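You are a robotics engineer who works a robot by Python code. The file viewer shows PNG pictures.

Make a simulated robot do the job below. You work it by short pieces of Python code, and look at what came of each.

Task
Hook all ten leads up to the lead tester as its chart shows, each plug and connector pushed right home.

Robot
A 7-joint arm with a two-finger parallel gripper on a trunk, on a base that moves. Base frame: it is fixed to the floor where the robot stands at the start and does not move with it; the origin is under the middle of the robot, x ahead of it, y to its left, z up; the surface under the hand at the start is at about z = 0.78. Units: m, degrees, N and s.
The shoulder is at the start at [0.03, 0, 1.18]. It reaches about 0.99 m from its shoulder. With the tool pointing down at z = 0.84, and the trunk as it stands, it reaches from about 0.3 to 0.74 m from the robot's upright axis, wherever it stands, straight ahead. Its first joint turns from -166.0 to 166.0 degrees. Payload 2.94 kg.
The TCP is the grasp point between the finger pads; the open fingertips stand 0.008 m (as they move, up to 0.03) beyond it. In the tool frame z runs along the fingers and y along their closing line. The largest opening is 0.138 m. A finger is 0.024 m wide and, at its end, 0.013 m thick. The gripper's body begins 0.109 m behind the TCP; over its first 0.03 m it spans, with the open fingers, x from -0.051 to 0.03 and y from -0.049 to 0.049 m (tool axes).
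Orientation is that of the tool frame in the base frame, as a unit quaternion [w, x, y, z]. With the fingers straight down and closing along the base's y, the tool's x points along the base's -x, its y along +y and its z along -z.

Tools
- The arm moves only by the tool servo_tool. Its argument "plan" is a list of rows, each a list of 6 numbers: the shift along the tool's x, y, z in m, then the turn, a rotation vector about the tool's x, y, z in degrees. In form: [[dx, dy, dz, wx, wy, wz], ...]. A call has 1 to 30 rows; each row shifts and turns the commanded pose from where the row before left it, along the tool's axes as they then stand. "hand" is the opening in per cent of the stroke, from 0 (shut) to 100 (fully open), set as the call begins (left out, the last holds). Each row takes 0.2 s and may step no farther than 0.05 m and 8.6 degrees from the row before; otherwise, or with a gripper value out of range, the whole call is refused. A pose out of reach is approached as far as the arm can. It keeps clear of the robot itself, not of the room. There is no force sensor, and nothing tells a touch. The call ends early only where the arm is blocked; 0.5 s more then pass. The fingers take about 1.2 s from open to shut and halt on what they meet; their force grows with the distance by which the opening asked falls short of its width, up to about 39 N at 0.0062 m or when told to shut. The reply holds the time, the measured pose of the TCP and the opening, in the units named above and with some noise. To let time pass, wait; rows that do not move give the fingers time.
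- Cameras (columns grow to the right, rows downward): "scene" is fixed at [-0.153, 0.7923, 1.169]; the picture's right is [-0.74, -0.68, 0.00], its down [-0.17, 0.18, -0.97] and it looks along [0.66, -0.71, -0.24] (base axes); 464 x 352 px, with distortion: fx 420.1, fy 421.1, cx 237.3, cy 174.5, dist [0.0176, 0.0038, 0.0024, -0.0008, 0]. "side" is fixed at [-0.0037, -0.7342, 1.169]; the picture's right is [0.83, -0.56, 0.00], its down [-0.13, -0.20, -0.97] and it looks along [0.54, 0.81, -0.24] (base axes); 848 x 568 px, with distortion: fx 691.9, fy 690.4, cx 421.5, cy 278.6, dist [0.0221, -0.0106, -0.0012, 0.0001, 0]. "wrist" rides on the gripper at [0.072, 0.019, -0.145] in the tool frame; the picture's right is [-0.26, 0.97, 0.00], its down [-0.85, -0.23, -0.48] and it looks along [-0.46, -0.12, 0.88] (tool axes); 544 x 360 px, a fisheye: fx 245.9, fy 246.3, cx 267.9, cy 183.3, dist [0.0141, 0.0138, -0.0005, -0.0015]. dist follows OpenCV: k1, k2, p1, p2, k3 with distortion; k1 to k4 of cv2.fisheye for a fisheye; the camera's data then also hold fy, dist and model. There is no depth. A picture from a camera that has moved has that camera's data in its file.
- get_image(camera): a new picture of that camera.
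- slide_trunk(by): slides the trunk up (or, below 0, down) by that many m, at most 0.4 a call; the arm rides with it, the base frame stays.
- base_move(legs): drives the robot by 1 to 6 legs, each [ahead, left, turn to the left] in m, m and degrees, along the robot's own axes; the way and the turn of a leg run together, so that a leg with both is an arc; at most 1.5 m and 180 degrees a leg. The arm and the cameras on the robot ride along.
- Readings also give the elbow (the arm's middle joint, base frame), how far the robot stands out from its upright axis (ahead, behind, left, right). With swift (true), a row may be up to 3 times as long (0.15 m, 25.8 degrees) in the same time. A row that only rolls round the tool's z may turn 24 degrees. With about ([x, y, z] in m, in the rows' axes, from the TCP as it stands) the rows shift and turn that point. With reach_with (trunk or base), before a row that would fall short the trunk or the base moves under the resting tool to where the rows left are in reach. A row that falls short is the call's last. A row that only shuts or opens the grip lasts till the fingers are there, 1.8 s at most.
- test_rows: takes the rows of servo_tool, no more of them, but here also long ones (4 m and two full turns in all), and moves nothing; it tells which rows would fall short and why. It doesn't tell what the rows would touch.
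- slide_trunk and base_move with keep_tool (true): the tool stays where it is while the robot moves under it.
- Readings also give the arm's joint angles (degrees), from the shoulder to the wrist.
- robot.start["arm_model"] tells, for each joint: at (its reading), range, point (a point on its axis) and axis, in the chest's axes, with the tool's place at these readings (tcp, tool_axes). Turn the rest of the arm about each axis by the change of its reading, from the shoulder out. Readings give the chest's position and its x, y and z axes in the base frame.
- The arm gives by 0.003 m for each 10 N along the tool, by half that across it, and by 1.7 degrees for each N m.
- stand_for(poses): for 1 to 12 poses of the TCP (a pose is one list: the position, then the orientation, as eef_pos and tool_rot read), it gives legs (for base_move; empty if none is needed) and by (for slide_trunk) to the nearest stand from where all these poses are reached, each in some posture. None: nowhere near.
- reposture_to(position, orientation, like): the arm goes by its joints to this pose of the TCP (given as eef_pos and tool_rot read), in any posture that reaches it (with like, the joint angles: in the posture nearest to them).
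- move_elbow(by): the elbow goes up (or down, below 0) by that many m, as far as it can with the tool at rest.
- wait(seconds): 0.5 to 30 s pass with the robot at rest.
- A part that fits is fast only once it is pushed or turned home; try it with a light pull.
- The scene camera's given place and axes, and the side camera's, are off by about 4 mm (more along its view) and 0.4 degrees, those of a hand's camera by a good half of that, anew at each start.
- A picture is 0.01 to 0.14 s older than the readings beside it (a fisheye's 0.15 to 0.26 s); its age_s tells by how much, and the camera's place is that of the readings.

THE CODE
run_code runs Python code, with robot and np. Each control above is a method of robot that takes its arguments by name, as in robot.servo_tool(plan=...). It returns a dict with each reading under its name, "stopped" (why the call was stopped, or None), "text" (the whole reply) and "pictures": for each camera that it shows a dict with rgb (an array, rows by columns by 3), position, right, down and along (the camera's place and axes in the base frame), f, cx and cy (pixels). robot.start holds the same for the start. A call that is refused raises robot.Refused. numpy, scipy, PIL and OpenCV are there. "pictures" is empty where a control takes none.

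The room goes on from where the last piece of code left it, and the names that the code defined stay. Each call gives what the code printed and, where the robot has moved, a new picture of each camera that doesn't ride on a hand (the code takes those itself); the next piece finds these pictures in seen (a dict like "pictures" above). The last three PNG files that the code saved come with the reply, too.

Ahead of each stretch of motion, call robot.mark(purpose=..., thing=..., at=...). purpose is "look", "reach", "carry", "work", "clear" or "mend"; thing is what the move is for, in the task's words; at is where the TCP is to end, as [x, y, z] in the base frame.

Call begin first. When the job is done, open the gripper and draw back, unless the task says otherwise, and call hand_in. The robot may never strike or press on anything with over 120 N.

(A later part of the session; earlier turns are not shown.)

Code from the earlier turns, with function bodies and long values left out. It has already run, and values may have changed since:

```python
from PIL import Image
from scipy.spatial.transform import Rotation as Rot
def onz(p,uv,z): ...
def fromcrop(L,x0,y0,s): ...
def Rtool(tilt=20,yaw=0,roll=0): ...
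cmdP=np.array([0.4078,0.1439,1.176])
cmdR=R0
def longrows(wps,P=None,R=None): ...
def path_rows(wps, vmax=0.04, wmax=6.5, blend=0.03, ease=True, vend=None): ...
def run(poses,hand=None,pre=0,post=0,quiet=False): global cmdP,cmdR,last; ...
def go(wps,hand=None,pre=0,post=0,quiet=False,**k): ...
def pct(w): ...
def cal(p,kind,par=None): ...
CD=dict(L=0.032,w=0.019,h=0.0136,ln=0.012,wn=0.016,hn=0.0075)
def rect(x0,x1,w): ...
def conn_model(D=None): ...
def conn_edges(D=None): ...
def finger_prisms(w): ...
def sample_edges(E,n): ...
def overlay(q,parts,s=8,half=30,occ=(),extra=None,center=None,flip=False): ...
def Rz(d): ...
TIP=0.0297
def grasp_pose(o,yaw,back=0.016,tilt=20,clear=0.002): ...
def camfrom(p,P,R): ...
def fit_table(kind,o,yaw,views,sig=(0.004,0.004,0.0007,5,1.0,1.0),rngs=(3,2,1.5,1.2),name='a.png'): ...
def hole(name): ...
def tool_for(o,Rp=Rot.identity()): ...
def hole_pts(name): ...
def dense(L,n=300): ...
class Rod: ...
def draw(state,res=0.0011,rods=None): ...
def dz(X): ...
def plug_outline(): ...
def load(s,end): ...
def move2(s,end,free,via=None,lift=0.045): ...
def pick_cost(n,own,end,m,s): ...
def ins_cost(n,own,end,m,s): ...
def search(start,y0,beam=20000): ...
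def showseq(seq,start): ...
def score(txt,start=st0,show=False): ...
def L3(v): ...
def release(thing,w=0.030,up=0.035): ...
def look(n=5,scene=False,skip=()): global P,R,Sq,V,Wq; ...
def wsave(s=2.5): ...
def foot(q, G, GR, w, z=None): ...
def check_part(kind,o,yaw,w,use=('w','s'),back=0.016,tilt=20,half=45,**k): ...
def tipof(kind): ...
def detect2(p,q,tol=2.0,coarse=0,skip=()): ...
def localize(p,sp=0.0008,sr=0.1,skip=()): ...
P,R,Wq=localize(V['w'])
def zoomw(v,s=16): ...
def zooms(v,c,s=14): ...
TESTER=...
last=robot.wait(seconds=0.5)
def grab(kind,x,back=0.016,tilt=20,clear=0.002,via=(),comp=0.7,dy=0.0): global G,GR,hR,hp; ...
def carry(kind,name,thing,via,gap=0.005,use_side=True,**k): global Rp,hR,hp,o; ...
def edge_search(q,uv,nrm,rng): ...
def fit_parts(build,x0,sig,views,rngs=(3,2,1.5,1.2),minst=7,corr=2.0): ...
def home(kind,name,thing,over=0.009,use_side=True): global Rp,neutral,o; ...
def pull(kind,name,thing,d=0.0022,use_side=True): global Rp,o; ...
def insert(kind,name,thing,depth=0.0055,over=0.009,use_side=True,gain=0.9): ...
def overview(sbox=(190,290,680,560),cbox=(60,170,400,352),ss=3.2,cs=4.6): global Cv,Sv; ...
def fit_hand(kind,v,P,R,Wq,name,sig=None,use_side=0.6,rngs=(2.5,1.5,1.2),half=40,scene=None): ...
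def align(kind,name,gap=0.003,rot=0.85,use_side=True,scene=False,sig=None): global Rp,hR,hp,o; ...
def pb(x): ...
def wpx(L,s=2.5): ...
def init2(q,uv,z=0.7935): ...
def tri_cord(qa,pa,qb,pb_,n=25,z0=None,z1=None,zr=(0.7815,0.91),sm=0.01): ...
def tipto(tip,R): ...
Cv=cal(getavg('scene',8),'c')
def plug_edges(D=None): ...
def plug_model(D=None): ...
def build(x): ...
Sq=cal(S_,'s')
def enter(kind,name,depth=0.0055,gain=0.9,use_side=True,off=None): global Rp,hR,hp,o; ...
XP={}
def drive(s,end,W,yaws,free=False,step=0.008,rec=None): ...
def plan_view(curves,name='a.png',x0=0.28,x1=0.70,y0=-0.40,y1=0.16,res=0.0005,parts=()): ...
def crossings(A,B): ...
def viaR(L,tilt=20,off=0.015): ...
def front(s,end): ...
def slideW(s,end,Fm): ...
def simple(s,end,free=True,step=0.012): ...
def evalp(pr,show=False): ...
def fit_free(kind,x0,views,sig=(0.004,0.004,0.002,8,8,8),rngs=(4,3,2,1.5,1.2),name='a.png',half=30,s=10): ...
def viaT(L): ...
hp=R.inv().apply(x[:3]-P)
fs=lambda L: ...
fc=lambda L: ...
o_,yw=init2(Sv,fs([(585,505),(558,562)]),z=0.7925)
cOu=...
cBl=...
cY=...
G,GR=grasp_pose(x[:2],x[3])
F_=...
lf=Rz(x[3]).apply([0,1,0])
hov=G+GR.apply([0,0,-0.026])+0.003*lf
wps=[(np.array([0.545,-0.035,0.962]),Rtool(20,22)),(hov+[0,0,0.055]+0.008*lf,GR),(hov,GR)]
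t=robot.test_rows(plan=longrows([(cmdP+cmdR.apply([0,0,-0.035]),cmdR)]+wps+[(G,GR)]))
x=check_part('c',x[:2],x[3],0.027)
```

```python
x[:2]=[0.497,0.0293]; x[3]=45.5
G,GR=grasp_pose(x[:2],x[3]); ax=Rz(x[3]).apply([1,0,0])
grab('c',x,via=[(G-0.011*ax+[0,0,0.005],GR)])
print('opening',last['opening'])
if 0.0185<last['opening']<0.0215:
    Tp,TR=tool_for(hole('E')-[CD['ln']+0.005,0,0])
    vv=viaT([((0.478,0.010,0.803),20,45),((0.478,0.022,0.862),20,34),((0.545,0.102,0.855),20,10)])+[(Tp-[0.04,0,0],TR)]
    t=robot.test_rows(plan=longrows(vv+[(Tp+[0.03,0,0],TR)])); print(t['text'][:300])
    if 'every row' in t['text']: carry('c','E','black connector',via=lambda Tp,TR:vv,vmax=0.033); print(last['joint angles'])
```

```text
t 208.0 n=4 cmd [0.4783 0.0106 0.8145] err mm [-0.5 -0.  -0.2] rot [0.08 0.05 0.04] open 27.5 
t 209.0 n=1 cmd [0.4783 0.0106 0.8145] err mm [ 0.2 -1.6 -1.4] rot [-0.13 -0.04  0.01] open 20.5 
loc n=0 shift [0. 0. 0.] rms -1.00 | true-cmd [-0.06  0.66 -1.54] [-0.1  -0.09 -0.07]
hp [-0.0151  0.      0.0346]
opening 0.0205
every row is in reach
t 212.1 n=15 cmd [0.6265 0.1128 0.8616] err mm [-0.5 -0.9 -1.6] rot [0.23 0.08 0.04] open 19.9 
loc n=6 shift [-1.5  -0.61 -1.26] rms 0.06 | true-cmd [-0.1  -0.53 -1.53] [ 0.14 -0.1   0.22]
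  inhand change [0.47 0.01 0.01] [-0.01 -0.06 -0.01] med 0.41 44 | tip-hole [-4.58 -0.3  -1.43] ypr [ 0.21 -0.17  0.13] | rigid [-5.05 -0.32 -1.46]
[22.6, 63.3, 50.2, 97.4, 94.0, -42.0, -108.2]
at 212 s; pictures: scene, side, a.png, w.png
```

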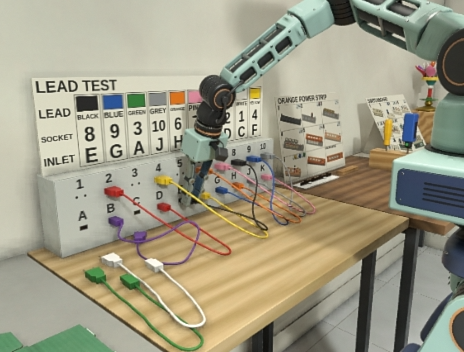

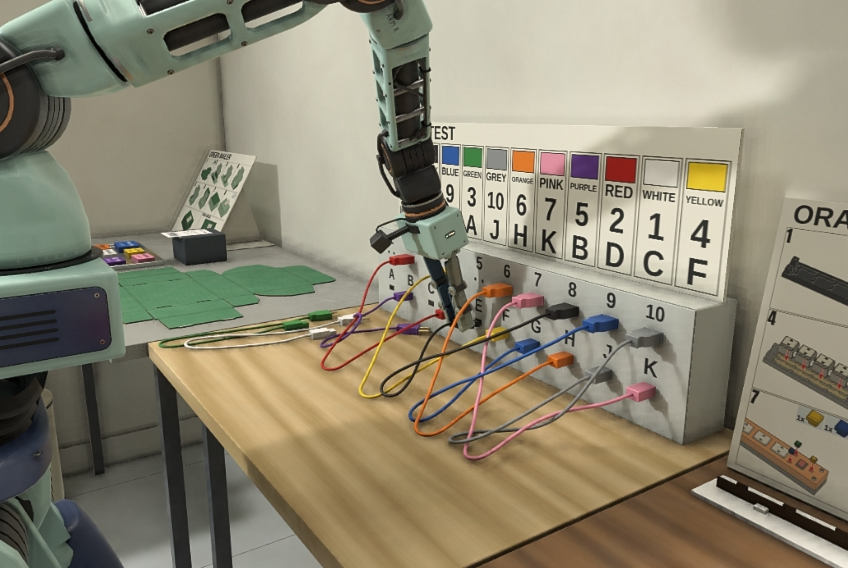

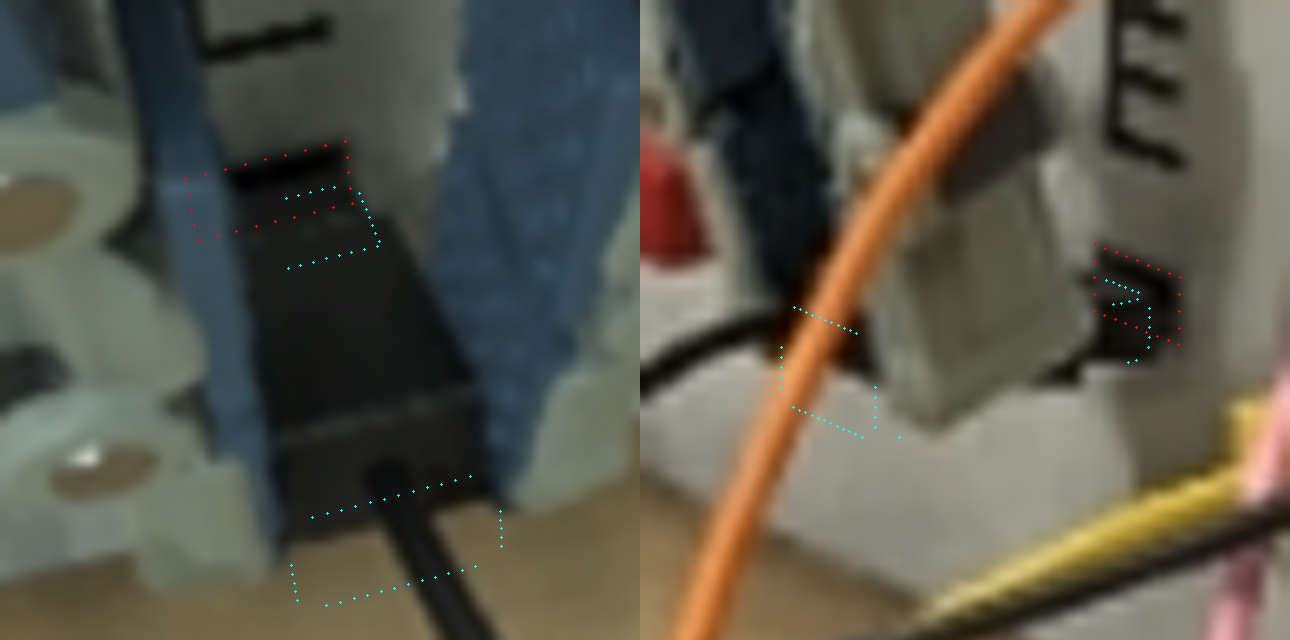

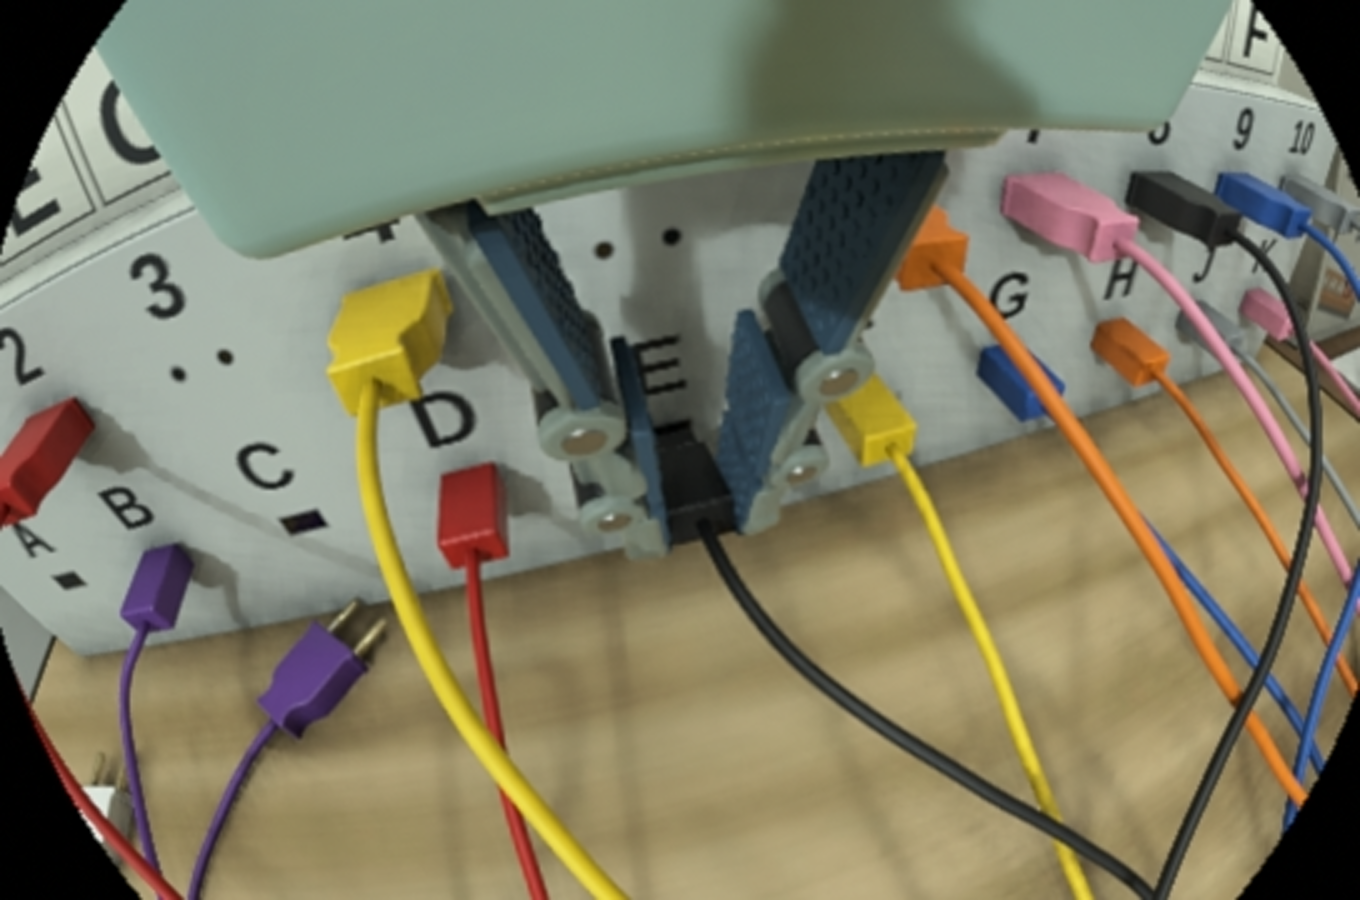

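```python
look(8,scene=True); Cq=cal(V['c'],'c')
def bright(q,g=0.55):
    q=dict(q); q['rgb']=(255*(np.asarray(q['rgb'],float)/255)**g).astype(q['rgb'].dtype); return q
occ=[(P,R,finger_prisms(last['opening'])),TESTER]; o0=P+R.apply(hp)
E,M=conn_edges(),conn_model(); build=lambda x:[(x[:3],Rot.from_euler('ZYX',x[3:6],degrees=True),E,M)]
res=[]
for pit in (0,6,12):
  for dx,dz in [(0,0.003),(0.002,0.002),(0,0.005),(0.003,0.0),(-0.002,0.004)]:
    xx,sd,med,n=fit_parts(build,np.r_[o0+[dx,0,dz],0.2,pit,0.1],(0.003,0.0002,0.003,0.5,6,0.5),[(bright(Wq),occ,1),(bright(Sq),occ,0.8)],(3,2,1.5,1.2))
    res.append((med,n,xx))
res.sort(key=lambda r:r[0]/r[1])
for med,n,xx in res[:8]: print('%.2f'%med,n,np.round((xx[:3]-o0)*1000,1),np.round(xx[3:],1))
xx=res[0][2]
Image.fromarray(np.hstack([overlay(bright(Wq),build(xx),10,32,occ,hole_pts('E'),flip=True,center=xx[:3]-[0.008,0,0]),overlay(bright(Sq),build(xx),16,20,occ,hole_pts('E'),center=xx[:3]-[0.008,0,0]),overlay(bright(Cq),build(xx),20,16,occ,hole_pts('E'),center=xx[:3]-[0.008,0,0])])).save('a.png')
```

```text
loc n=6 shift [-1.5  -0.62 -1.26] rms 0.06 | true-cmd [-0.1  -0.53 -1.52] [ 0.14 -0.1   0.22]
0.16 80 [3.7 0.1 1. ] [0.2 9.4 0.1]
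0.18 81 [3.5 0.1 1.1] [0.2 9.5 0.1]
0.19 80 [3.6 0.1 1. ] [0.2 9.5 0.1]
0.21 80 [3.3 0.1 1.3] [0.2 9.7 0.1]
0.22 80 [3.4 0.1 1.2] [0.2 9.7 0.1]
0.18 64 [3.8 0.1 1. ] [0.2 8.8 0.1]
0.22 77 [2.9 0.1 1.6] [ 0.2 10.1  0.1]
0.23 79 [3.2 0.1 1.3] [0.2 9.9 0.1]
at 212 s; pictures: a.png
```

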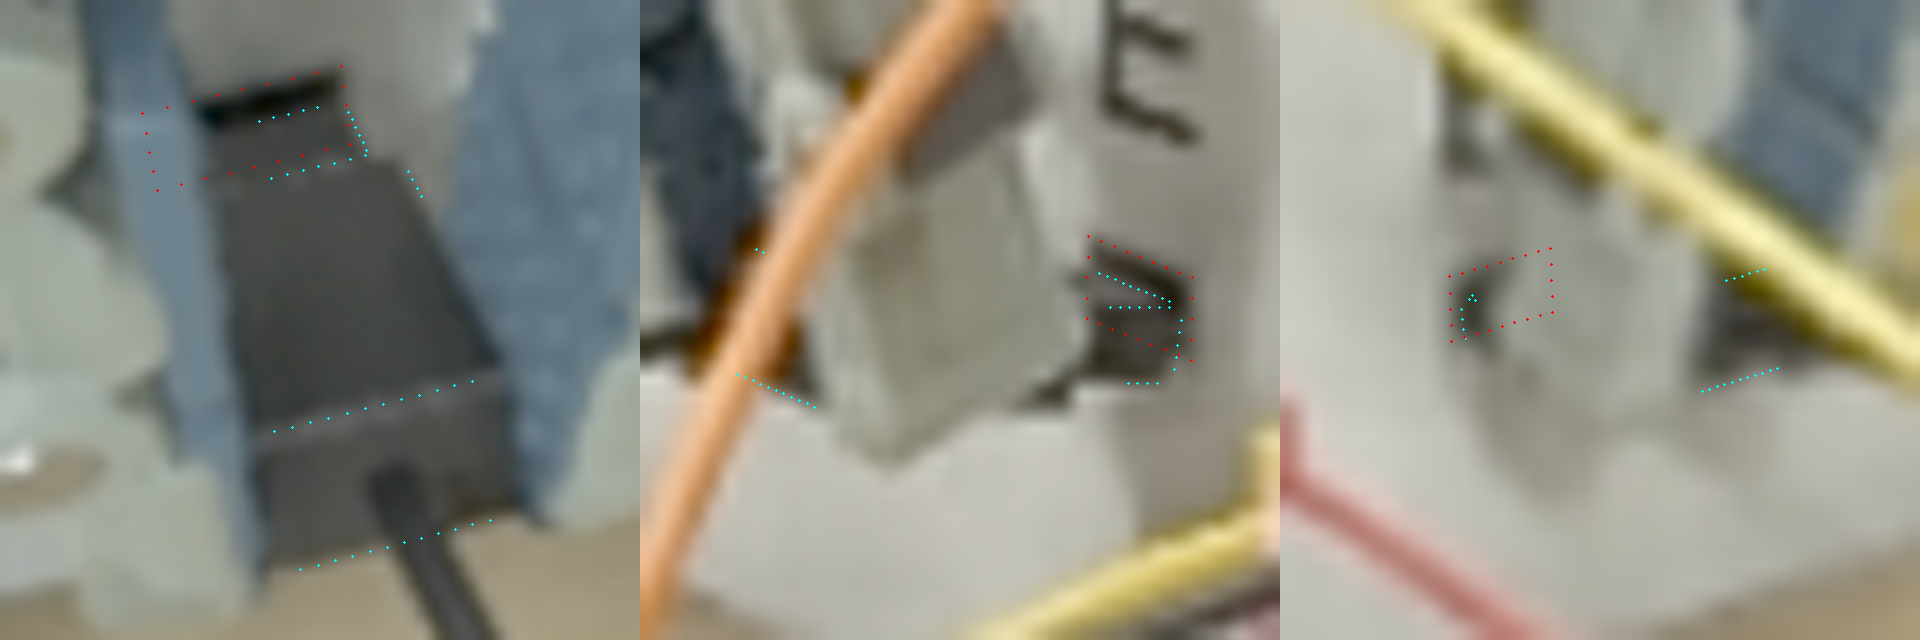

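```python
_look=look; BR=True
def look(n=5,scene=False,skip=()):
    global Wq,Sq
    _look(n,scene,skip)
    if BR: Wq=bright(Wq); Sq=bright(Sq); V['s']=bright(V['s'])
    return V
o=xx[:3].copy(); Rp=Rot.from_euler('ZYX',xx[3:6],degrees=True); print((tipof('c')-hole('E'))*1000)
robot.mark(purpose='work',thing='push the black connector into inlet E',at=L3(tool_for(hole('E'))[0]))
align('c','E',gap=0.0045,rot=0.9,use_side=0.8,sig=(0.001,0.0002,0.001,0.5,2,0.5)); wsave()
```

```text
[-1.5215 -0.2518 -2.5913]
t 213.4 n=6 cmd [0.6198 0.1132 0.8574] err mm [-0.  -0.3 -1.2] rot [-0.2  -0.17  0.21] open 19.9 
loc n=6 shift [-0.53 -1.57 -0.84] rms 0.07 | true-cmd [-0.6  -0.21 -1.61] [-0.24 -0.11  0.27]
  inhand change [-0.24  0.05  0.12] [ 0.02  0.18 -0.02] med 0.23 81 | tip-hole [-5.24  0.27 -0.23] ypr [ 0.06  1.11 -0.36] | rigid [-4.99  0.22 -0.28]
at 213 s; pictures: scene, side, a.png, w.png
```

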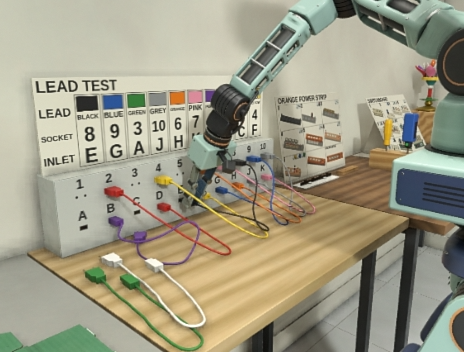

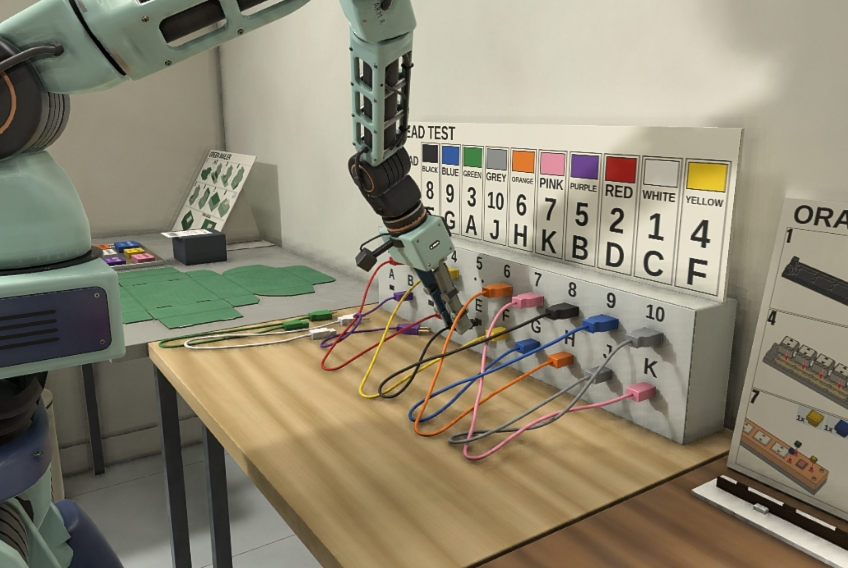

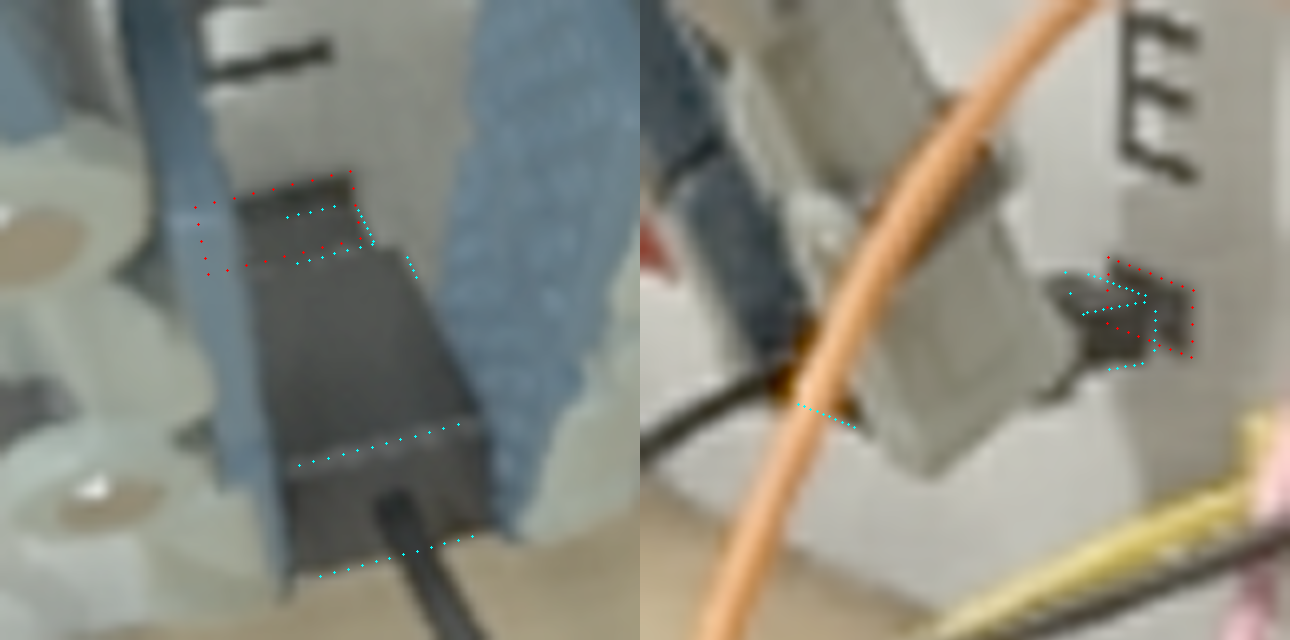

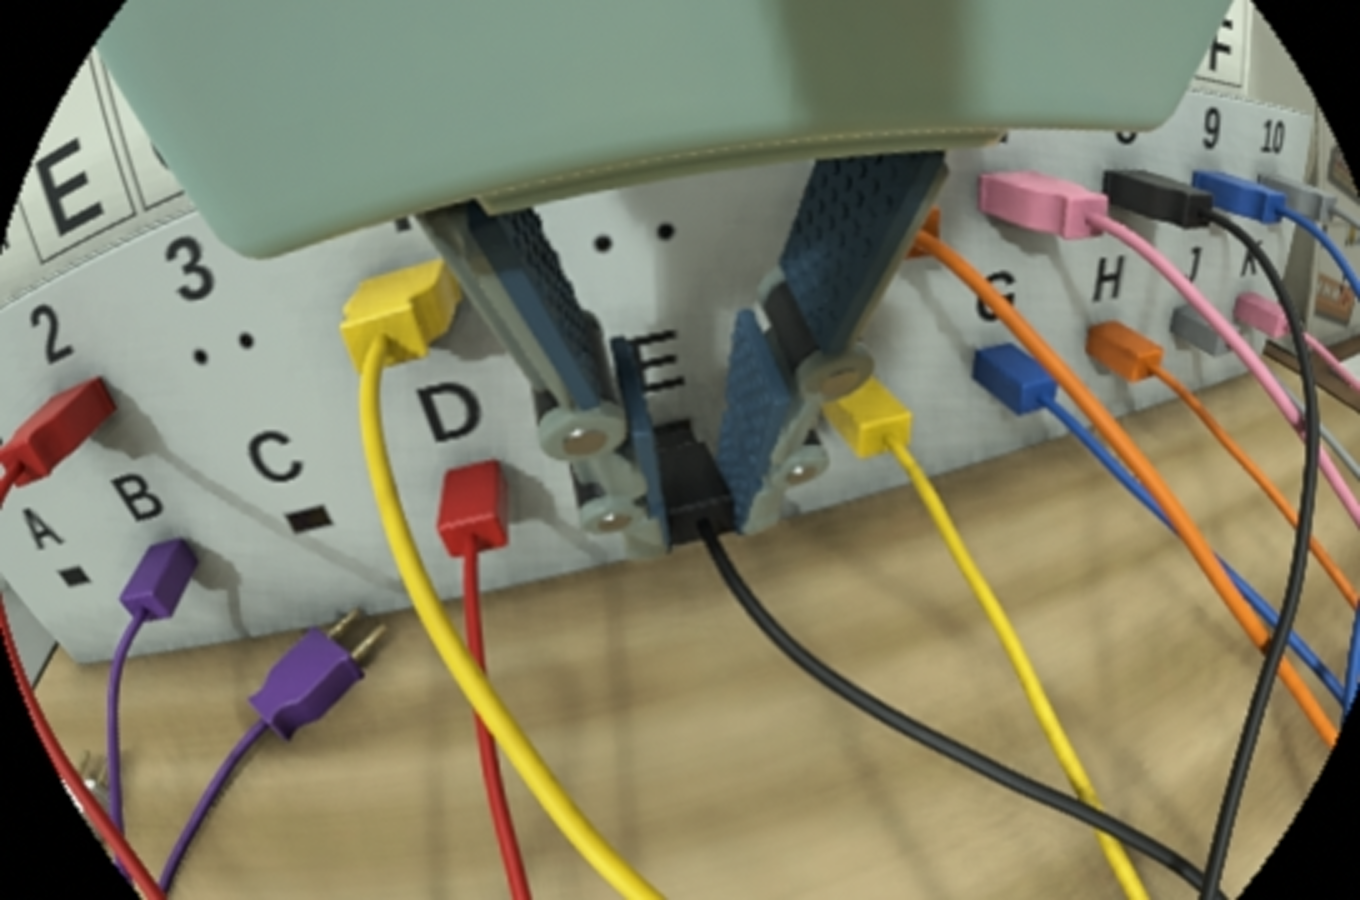

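```python
ok=insert('c','E','black connector',use_side=0.8); print(ok)
```

```text
t 215.1 n=8 cmd [0.6306 0.1131 0.8573] err mm [-1.6 -0.8 -0.1] rot [-0.2   0.3   0.21] open 19.9 
loc n=6 shift [ 0.51 -1.3  -1.58] rms 0.07 | true-cmd [-2.55 -0.58 -1.14] [-0.22  0.2   0.34]
  inhand change [0.   0.   0.02] [-0.03  0.03 -0.  ] med 0.31 54 | tip-hole [ 3.43 -0.15 -0.16] ypr [ 0.11  1.45 -0.33] | rigid [ 3.43 -0.14 -0.16]
t 216.6 n=7 cmd [0.6463 0.1131 0.8573] err mm [-8.9 -1.   0.5] rot [-0.17  0.77  0.1 ] open 19.9 
loc n=6 shift [-0.24 -0.52 -0.51] rms 0.09 | true-cmd [-8.67 -0.34 -0.89] [-0.24  0.71  0.19]
  inhand change [ 0.02  0.02 -0.01] [-0.    0.11  0.  ] med 0.31 36 | tip-hole [12.87 -0.01 -0.37] ypr [-0.02  2.03 -0.35] | rigid [12.85 -0.03 -0.32]
pressed: gap -0.08
t 217.9 n=6 cmd [0.6355 0.1131 0.8573] err mm [ 2.  -0.4 -2.1] rot [-0.09 -0.06  0.24] open 19.9 
loc n=6 shift [-0.02  0.19 -0.93] rms 0.08 | true-cmd [ 1.78 -0.47 -1.41] [-0.19 -0.08  0.34]
  inhand change [ 0.03  0.03 -0.01] [ 0.    0.13 -0.  ] med 0.24 36 | tip-hole [12.76  0.01 -0.27] ypr [ 0.14  1.26 -0.31] | rigid [12.74 -0.02 -0.21]
pulled: gap 0.03 moved back 0.42
True
at 218 s; pictures: scene, side, a.png, w.png
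```

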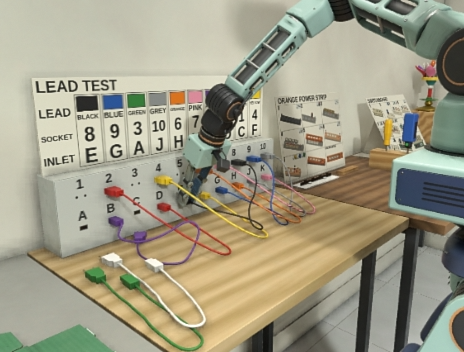

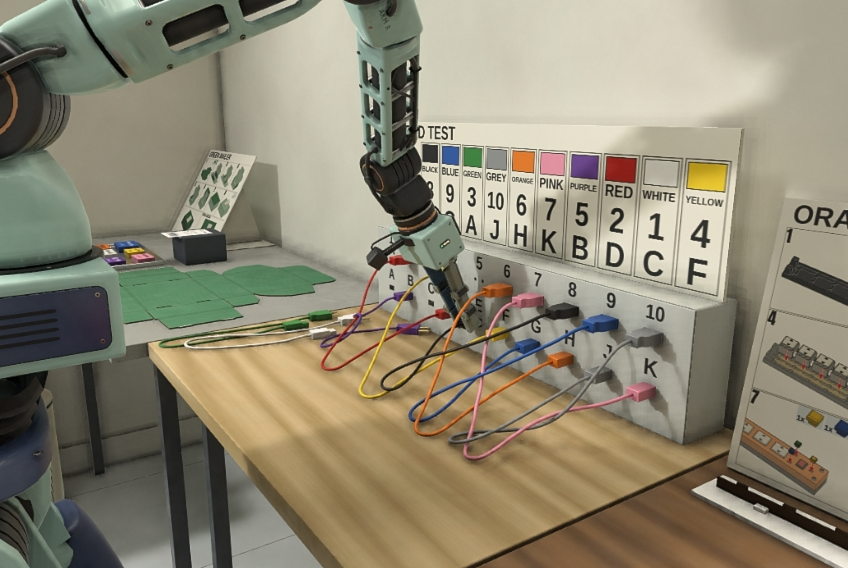

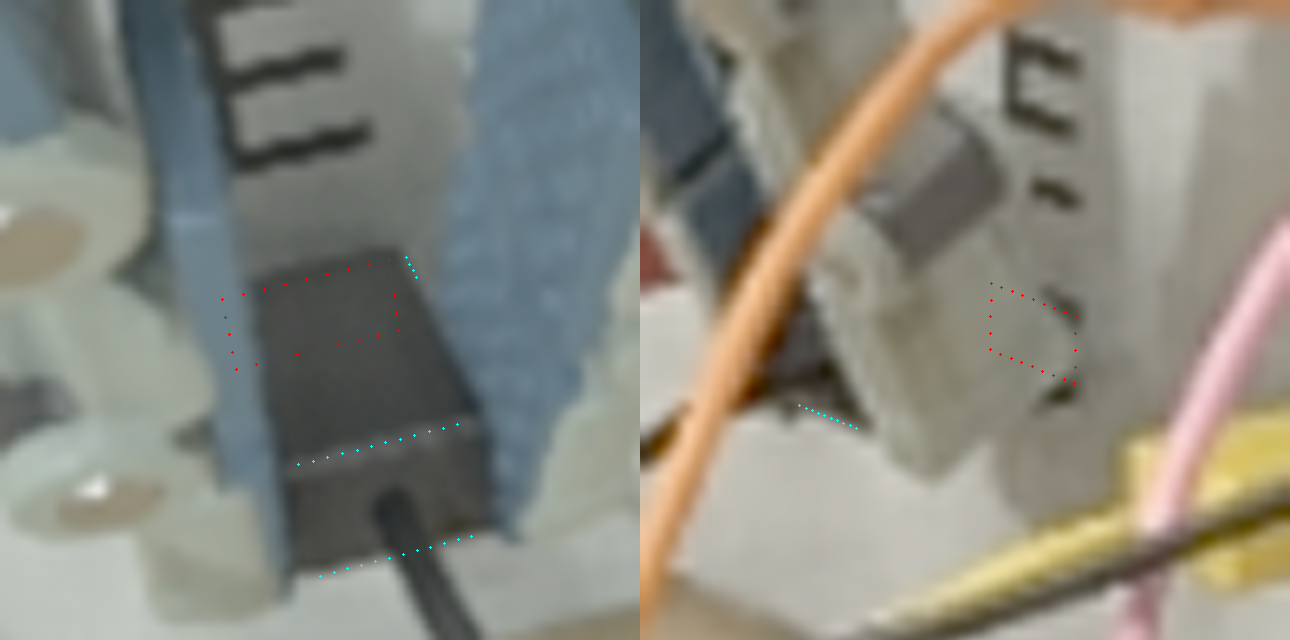

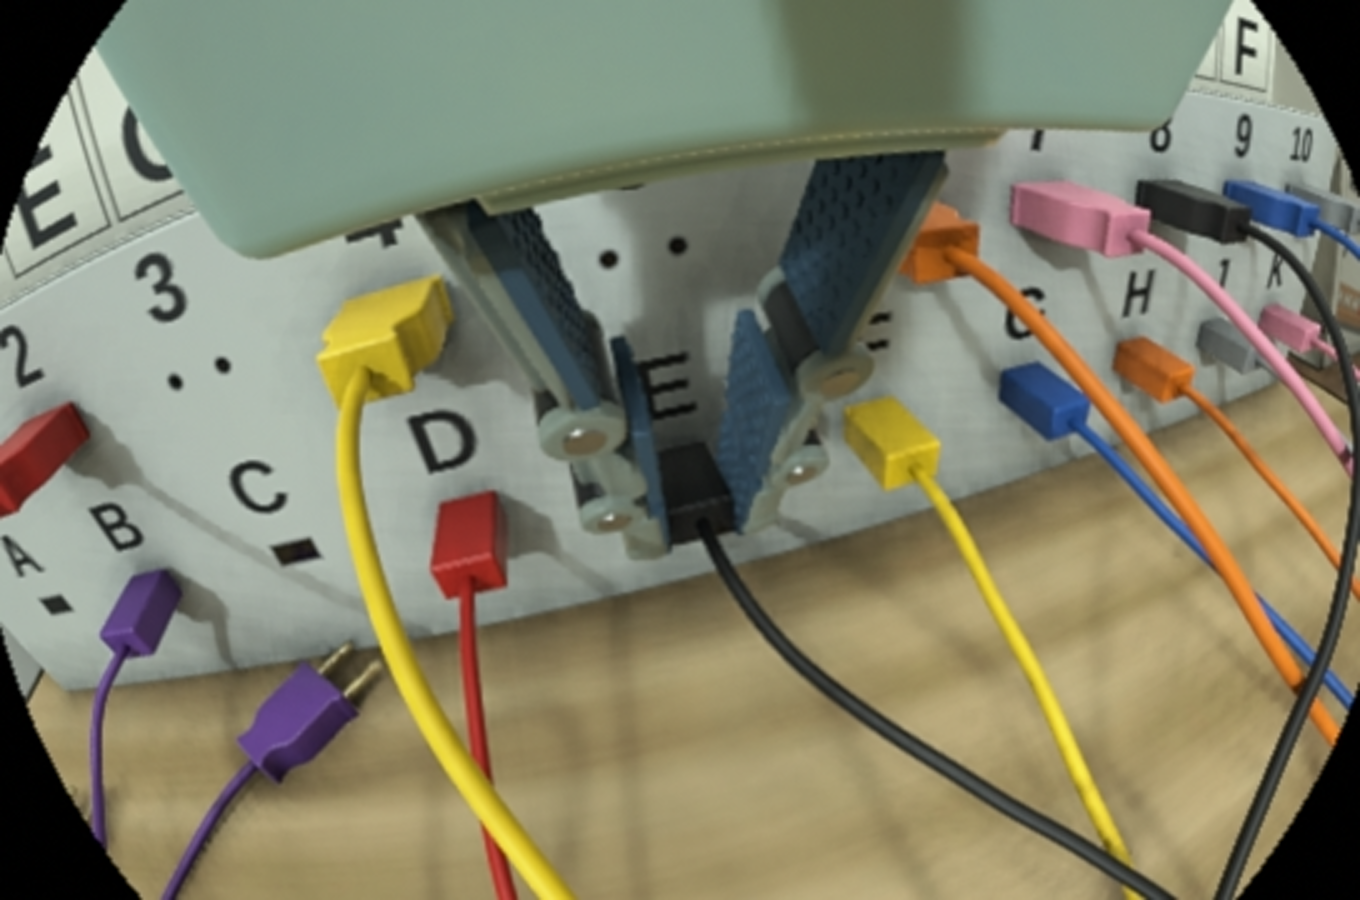

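```python
BR=False; look(scene=True)
overview(sbox=(150,245,470,385),cbox=(60,180,240,352),ss=4.8,cs=6.5)
o_,yw=init2(Wq,wpx([(330,688),(260,755)]),z=0.793); print(o_,yw)
XP['purple.p']=fit_table('p',o_,yw,[(Sv,[],0.7),(Wq,[],1),(Cv,[],0.7)],sig=(0.004,0.004,0.001,5,2,2))
```

```text
loc n=6 shift [-0.02  0.19 -0.93] rms 0.08 | true-cmd [ 1.77 -0.47 -1.41] [-0.19 -0.09  0.34]
[0.6429 0.251 ] -44.432808911649026
part [0.6496 0.2557 0.7863] yaw,pitch,roll [-42.8  -0.9   0.7] med 0.26 284
at 218 s; pictures: b.png, c.png, a.png
```

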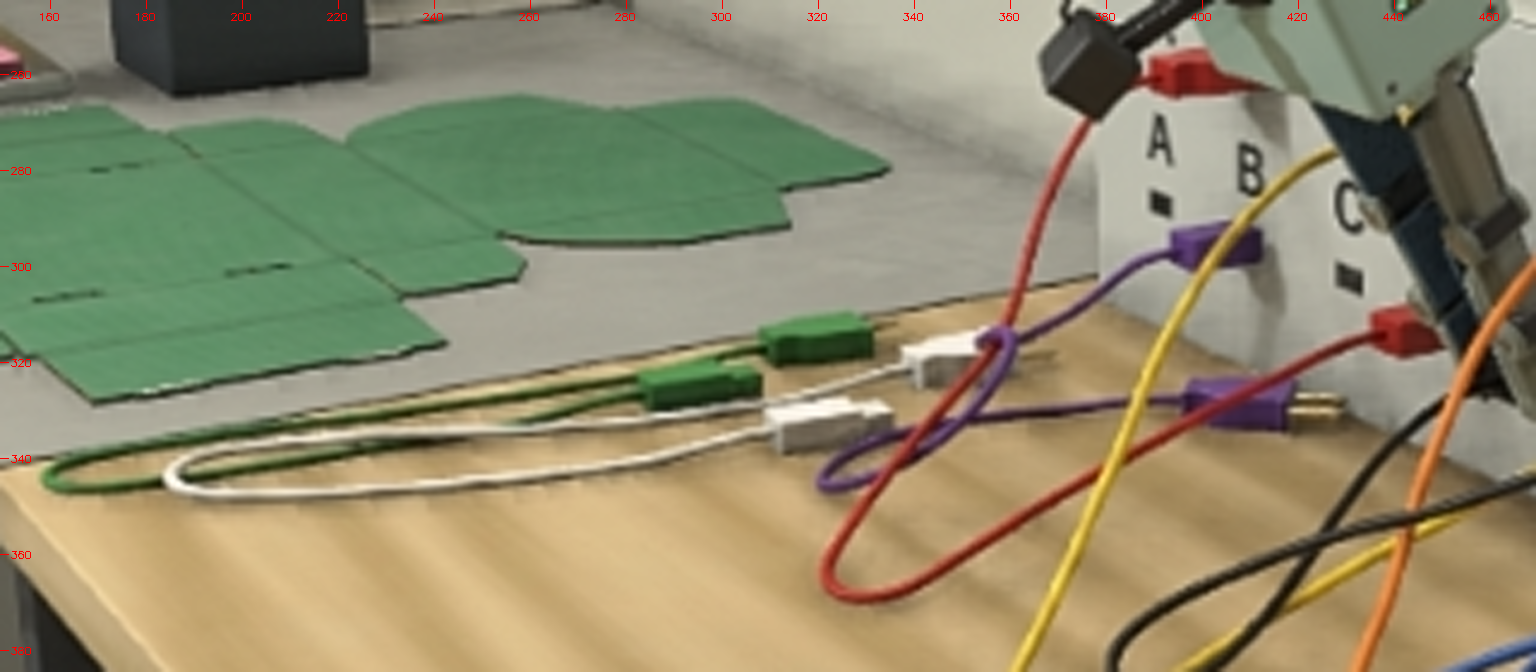

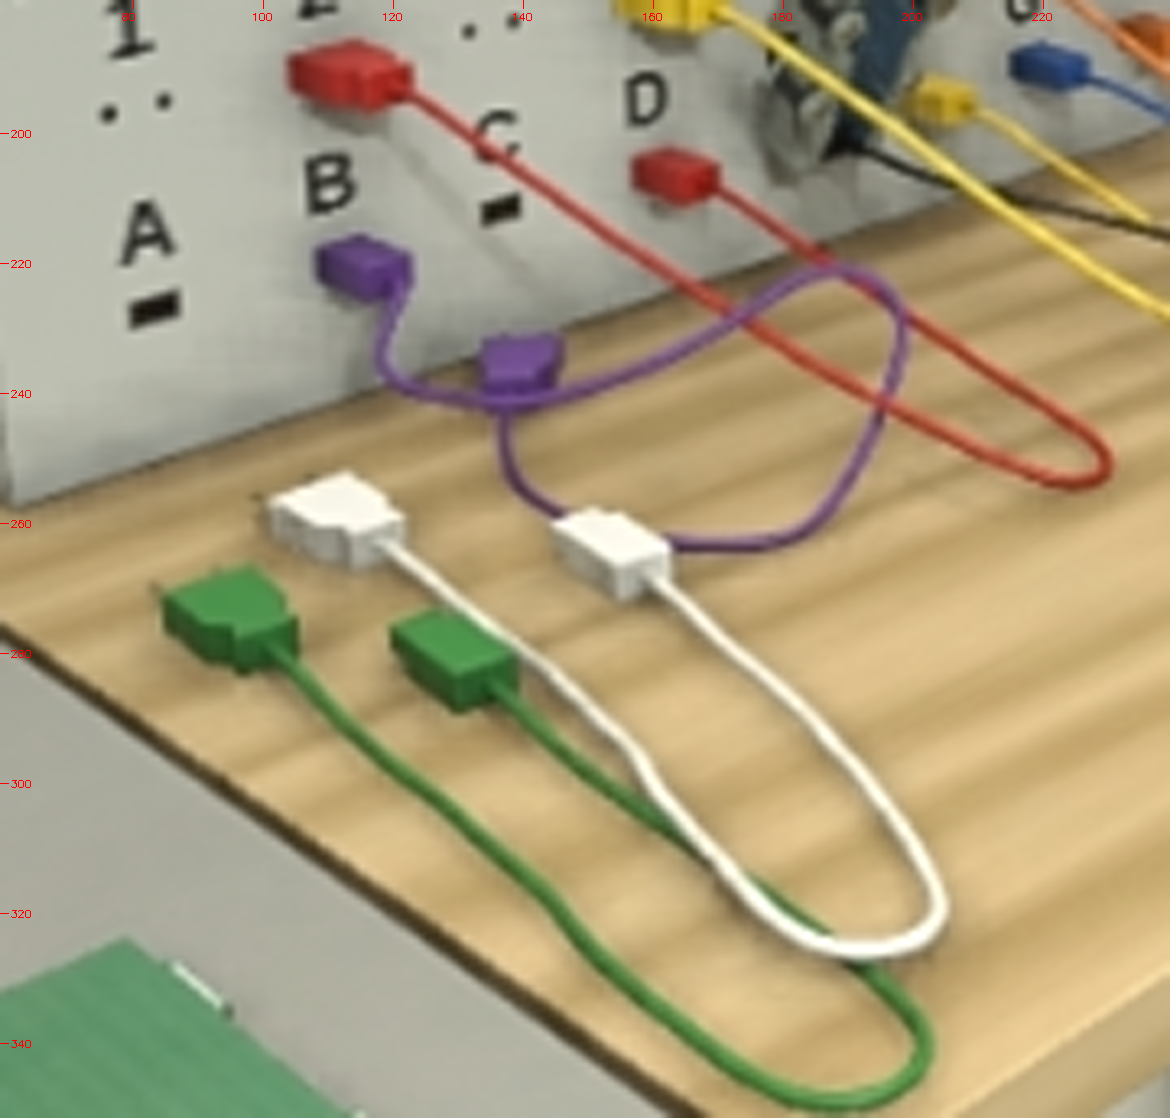

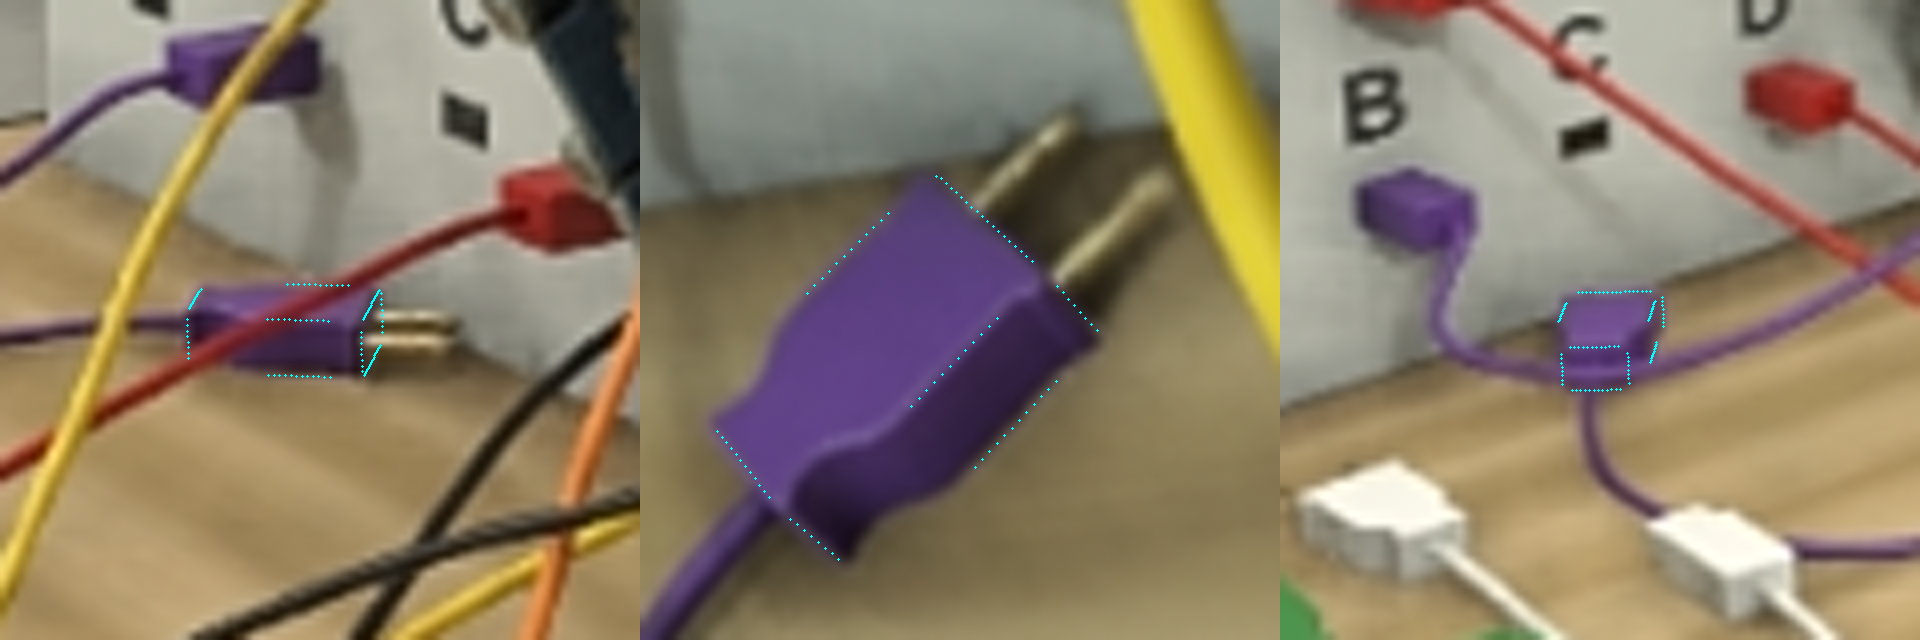

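```python
fs=lambda L:fromcrop(L,150,245,4.8); fc=lambda L:fromcrop(L,60,180,6.5)
cR=tri_cord(Sv,fs([(1150,76),(1115,95),(1082,130),(1048,200),(1025,270),(1003,335),(960,392),(910,452),(865,505),(832,555),(828,583),(860,598),(910,588),(970,555),(1050,505),(1130,455),(1220,405),(1300,362),(1375,336)]),
  Cv,fc([(405,95),(450,122),(520,170),(600,227),(680,280),(760,332),(850,385),(930,432),(1010,468),(1070,485),(1103,473),(1095,445),(1040,402),(970,355),(900,310),(830,262),(770,220),(715,185)]),n=30,z0=0.9035,z1=0.8335)
cP=tri_cord(Sv,fs([(1175,251),(1140,263),(1100,293),(1055,322),(1015,340),(990,343),(987,336),(1002,332),(1010,345),(1000,380),(965,420),(920,452),(870,478),(835,487),(822,477),(840,455),(890,437),(960,422),(1050,410),(1130,404),(1185,401)]),
  Cv,fc([(402,282),(392,315),(383,350),(395,383),(440,398),(520,402),(600,387),(680,352),(750,310),(800,280),(845,270),(885,288),(902,325),(890,395),(860,470),(820,525),(770,545),(690,547),(620,537),(555,512),(518,480),(504,440),(508,405)]),n=40,z0=0.8335,z1=0.7865)
print(np.round(cR,3)); print(np.round(cP,3))
print('wrist: plug cord',np.round(onz(Wq,wpx([(250,768),(215,810),(185,860),(168,898)]),0.785),3))
for nm,k,o_,yw in [('white.p','p',(0.60,0.377),0),('white.c','c',(0.504,0.33),-5),('green.p','p',(0.556,0.43),-3),('green.c','c',(0.484,0.40),-3)]:
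    print(nm,end=' '); XP[nm]=fit_table(k,o_,yw,[(Sv,[],1),(Cv,[],1)],name=None)
plan_view([(cR,(220,40,40)),(cP,(120,60,170))],parts=[(XP[n],XP[n][3],n[-1],c) for n,c in [('purple.p',(120,60,170)),('white.p',(255,255,255)),('white.c',(255,255,255)),('green.p',(0,140,0)),('green.c',(0,140,0))]],y0=0.05,y1=0.5);
```

```text
[[0.625 0.317 0.905]
 [0.608 0.315 0.899]
 [0.591 0.308 0.891]
 [0.577 0.3   0.88 ]
 [0.564 0.289 0.869]
 [0.553 0.28  0.858]
 [0.542 0.269 0.847]
 [0.531 0.26  0.836]
 [0.518 0.252 0.827]
 [0.503 0.244 0.819]
 [0.489 0.238 0.812]
 [0.475 0.23  0.805]
 [0.461 0.224 0.798]
 [0.446 0.215 0.792]
 [0.433 0.204 0.784]
 [0.428 0.182 0.782]
 [0.439 0.172 0.782]
 [0.451 0.168 0.786]
 [0.465 0.169 0.79 ]
 [0.48  0.171 0.794]
 [0.494 0.173 0.799]
 [0.509 0.175 0.803]
 [0.524 0.177 0.808]
 [0.539 0.178 0.812]
 [0.554 0.179 0.816]
 [0.57  0.18  0.821]
 [0.585 0.18  0.825]
 [0.601 0.18  0.83 ]
 [0.617 0.181 0.833]
 [0.635 0.181 0.834]]
[[0.635 0.316 0.835]
 [0.627 0.319 0.833]
 [0.622 0.325 0.828]
 [0.618 0.332 0.822]
 [0.612 0.336 0.816]
 [0.604 0.337 0.812]
 [0.594 0.335 0.809]
 [0.582 0.328 0.809]
 [0.569 0.32  0.81 ]
 [0.552 0.308 0.813]
 [0.559 0.322 0.814]
 [0.53  0.255 0.83 ]
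 [0.505 0.212 0.837]
 [0.499 0.21  0.831]
 [0.494 0.211 0.826]
 [0.489 0.214 0.82 ]
 [0.486 0.22  0.814]
 [0.482 0.228 0.808]
 [0.478 0.234 0.803]
 [0.475 0.243 0.798]
 [0.471 0.252 0.792]
 [0.467 0.261 0.787]
 [0.462 0.268 0.789]
 [0.482 0.305 0.782]
 [0.496 0.315 0.782]
 [0.506 0.318 0.782]
 [0.515 0.319 0.782]
 [0.524 0.32  0.781]
 [0.534 0.32  0.782]
 [0.543 0.321 0.782]
 [0.552 0.32  0.782]
 [0.561 0.319 0.782]
 [0.569 0.315 0.782]
 [0.577 0.312 0.782]
 [0.585 0.309 0.782]
 [0.592 0.305 0.783]
 [0.599 0.301 0.783]
 [0.606 0.295 0.784]
 [0.613 0.29  0.785]
 [0.619 0.284 0.786]]
wrist: plug cord [[0.618 0.287 0.785]
 [0.601 0.299 0.785]
 [0.582 0.308 0.785]
 [0.567 0.312 0.785]]
white.p part [0.5928 0.377  0.7863] yaw,pitch,roll [-1.4 -0.6  0.1] med 0.26 203
white.c part [0.505  0.3317 0.786 ] yaw,pitch,roll [-6.8 -0.6  0.1] med 0.17 303
green.p part [0.5574 0.4315 0.7863] yaw,pitch,roll [-6.  -0.5  0.2] med 0.16 203
green.c part [0.484  0.4023 0.7861] yaw,pitch,roll [-5.8  0.   0.2] med 0.22 306
at 218 s; pictures: a.png
```

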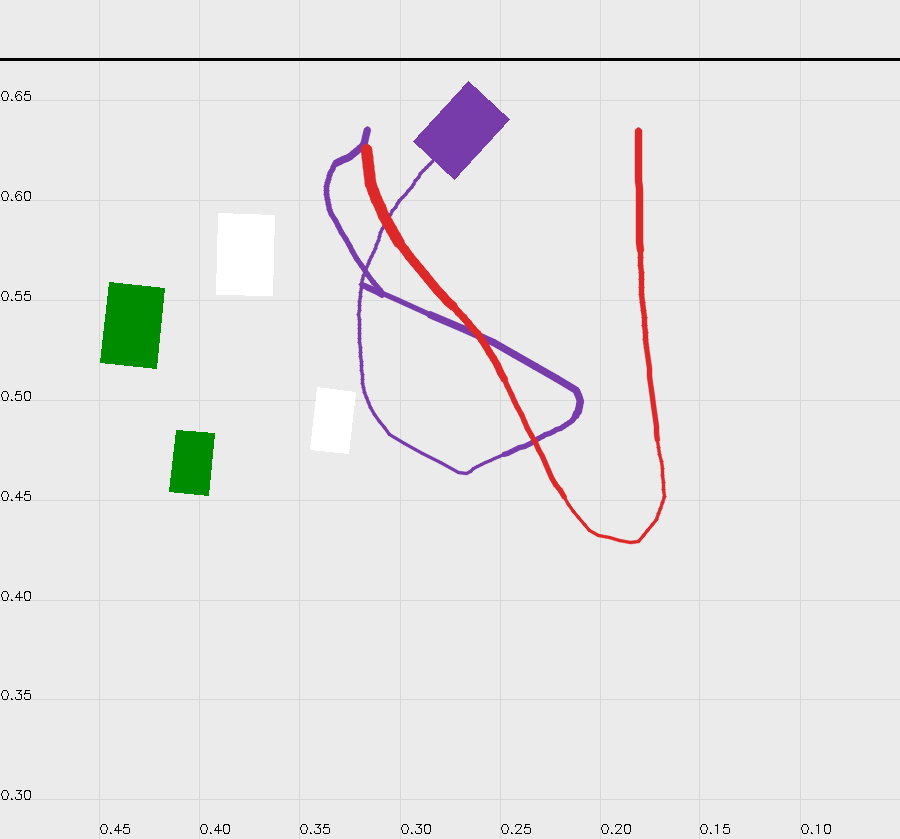

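```python
x=XP['purple.p']
wps=[w+(b,) for w,b in zip(viaT([((0.605,0.125,0.925),29,0),((0.612,0.243,0.925),30,0),((0.623,0.245,0.803),30,0),((0.6305,0.2655,0.8015),30,0)]),(0.025,0.03,0.008,0.008))]
t=robot.test_rows(plan=longrows([(cmdP+cmdR.apply([0,0,-0.035]),cmdR)]+wps)); print(t['text'][:300])
if 'every row' in t['text']:
    release('black connector',w=0.030)
    robot.mark(purpose='reach',thing='purple plug',at=L3(tipto((0.6305,0.2655,0.788),Rtool(30))))
    rows=path_rows(wps,vmax=0.034)
    k=next(i for i,(p,r) in enumerate(rows) if p[2]>0.925)
    run(rows[:k]); run(rows[k:],hand=pct(0.0585),post=3)
    look(scene=True); occ=[(P,R,finger_prisms(last['opening']))]
    x=fit_table('p',x[:2],x[3],[(Wq,occ,1),(cal(V['c'],'c'),occ,0.6)],name=None); wsave()
    Gs=tipto((0.6305,0.2655,0.788),Rtool(30)); b=[(x[:3],Rot.from_euler('ZYX',x[3:6],degrees=True),plug_edges(),plug_model())]
    Image.fromarray(overlay(Wq,b,8,60,occ,foot(Wq,Gs,Rtool(30),last['opening']),flip=True)).save('a.png')
```

```text
Traceback (most recent call last):
  File "code130", line 3, in <module>
    t=robot.test_rows(plan=longrows([(cmdP+cmdR.apply([0,0,-0.035]),cmdR)]+wps)); print(t['text'][:300])
                           ~~~~~~~~^^^^^^^^^^^^^^^^^^^^^^^^^^^^^^^^^^^^^^^^^^^^
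  File "code7", line 14, in longrows
    for p,r in wps:
        ^^^
ValueError: too many values to unpack (expected 2)
at 218 s; pictures: none, as the robot has not moved
```

```python
wps=[w+(b,) for w,b in zip(viaT([((0.606,0.13,0.922),29,0),((0.612,0.243,0.922),30,0),((0.623,0.245,0.803),30,0),((0.6305,0.2655,0.8015),30,0)]),(0.02,0.03,0.008,0.008))]
t=robot.test_rows(plan=longrows([(cmdP+cmdR.apply([0,0,-0.06]),cmdR)]+[w[:2] for w in wps])); print(t['text'][:300])
if 'every row' in t['text']:
    release('black connector',w=0.030,up=0.06)
    Gs=tipto((0.6305,0.2655,0.788),Rtool(30))
    robot.mark(purpose='reach',thing='purple plug',at=L3(Gs))
    go(wps,hand=pct(0.0585),post=3,vmax=0.034)
    look(scene=True); occ=[(P,R,finger_prisms(last['opening']))]
    x=fit_table('p',x[:2],x[3],[(Wq,occ,1),(cal(V['c'],'c'),occ,0.6)],name=None); wsave()
    b=[(x[:3],Rot.from_euler('ZYX',x[3:6],degrees=True),plug_edges(),plug_model())]
    Image.fromarray(overlay(Wq,b,8,60,occ,foot(Wq,Gs,Rtool(30),last['opening']),flip=True)).save('a.png')
```

```text
every row is in reach
t 220.0 n=5 cmd [0.6069 0.1132 0.91  ] err mm [ 0.2 -1.2  0.4] rot [-0.09 -0.17 -0.23] open 29.9 
t 222.7 n=13 cmd [0.6156 0.2655 0.8272] err mm [-0.6 -2.  -0. ] rot [ 0.   -0.02  0.  ] open 58.8 
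loc n=3 shift [-0.21  0.32 -0.73] rms 0.09 | true-cmd [-0.93 -1.18 -0.8 ] [-0.07 -0.05 -0.01]
part [0.649  0.2563 0.7863] yaw,pitch,roll [-41.3  -0.5   0.4] med 0.25 171
at 223 s; pictures: scene, side, w.png, a.png
```

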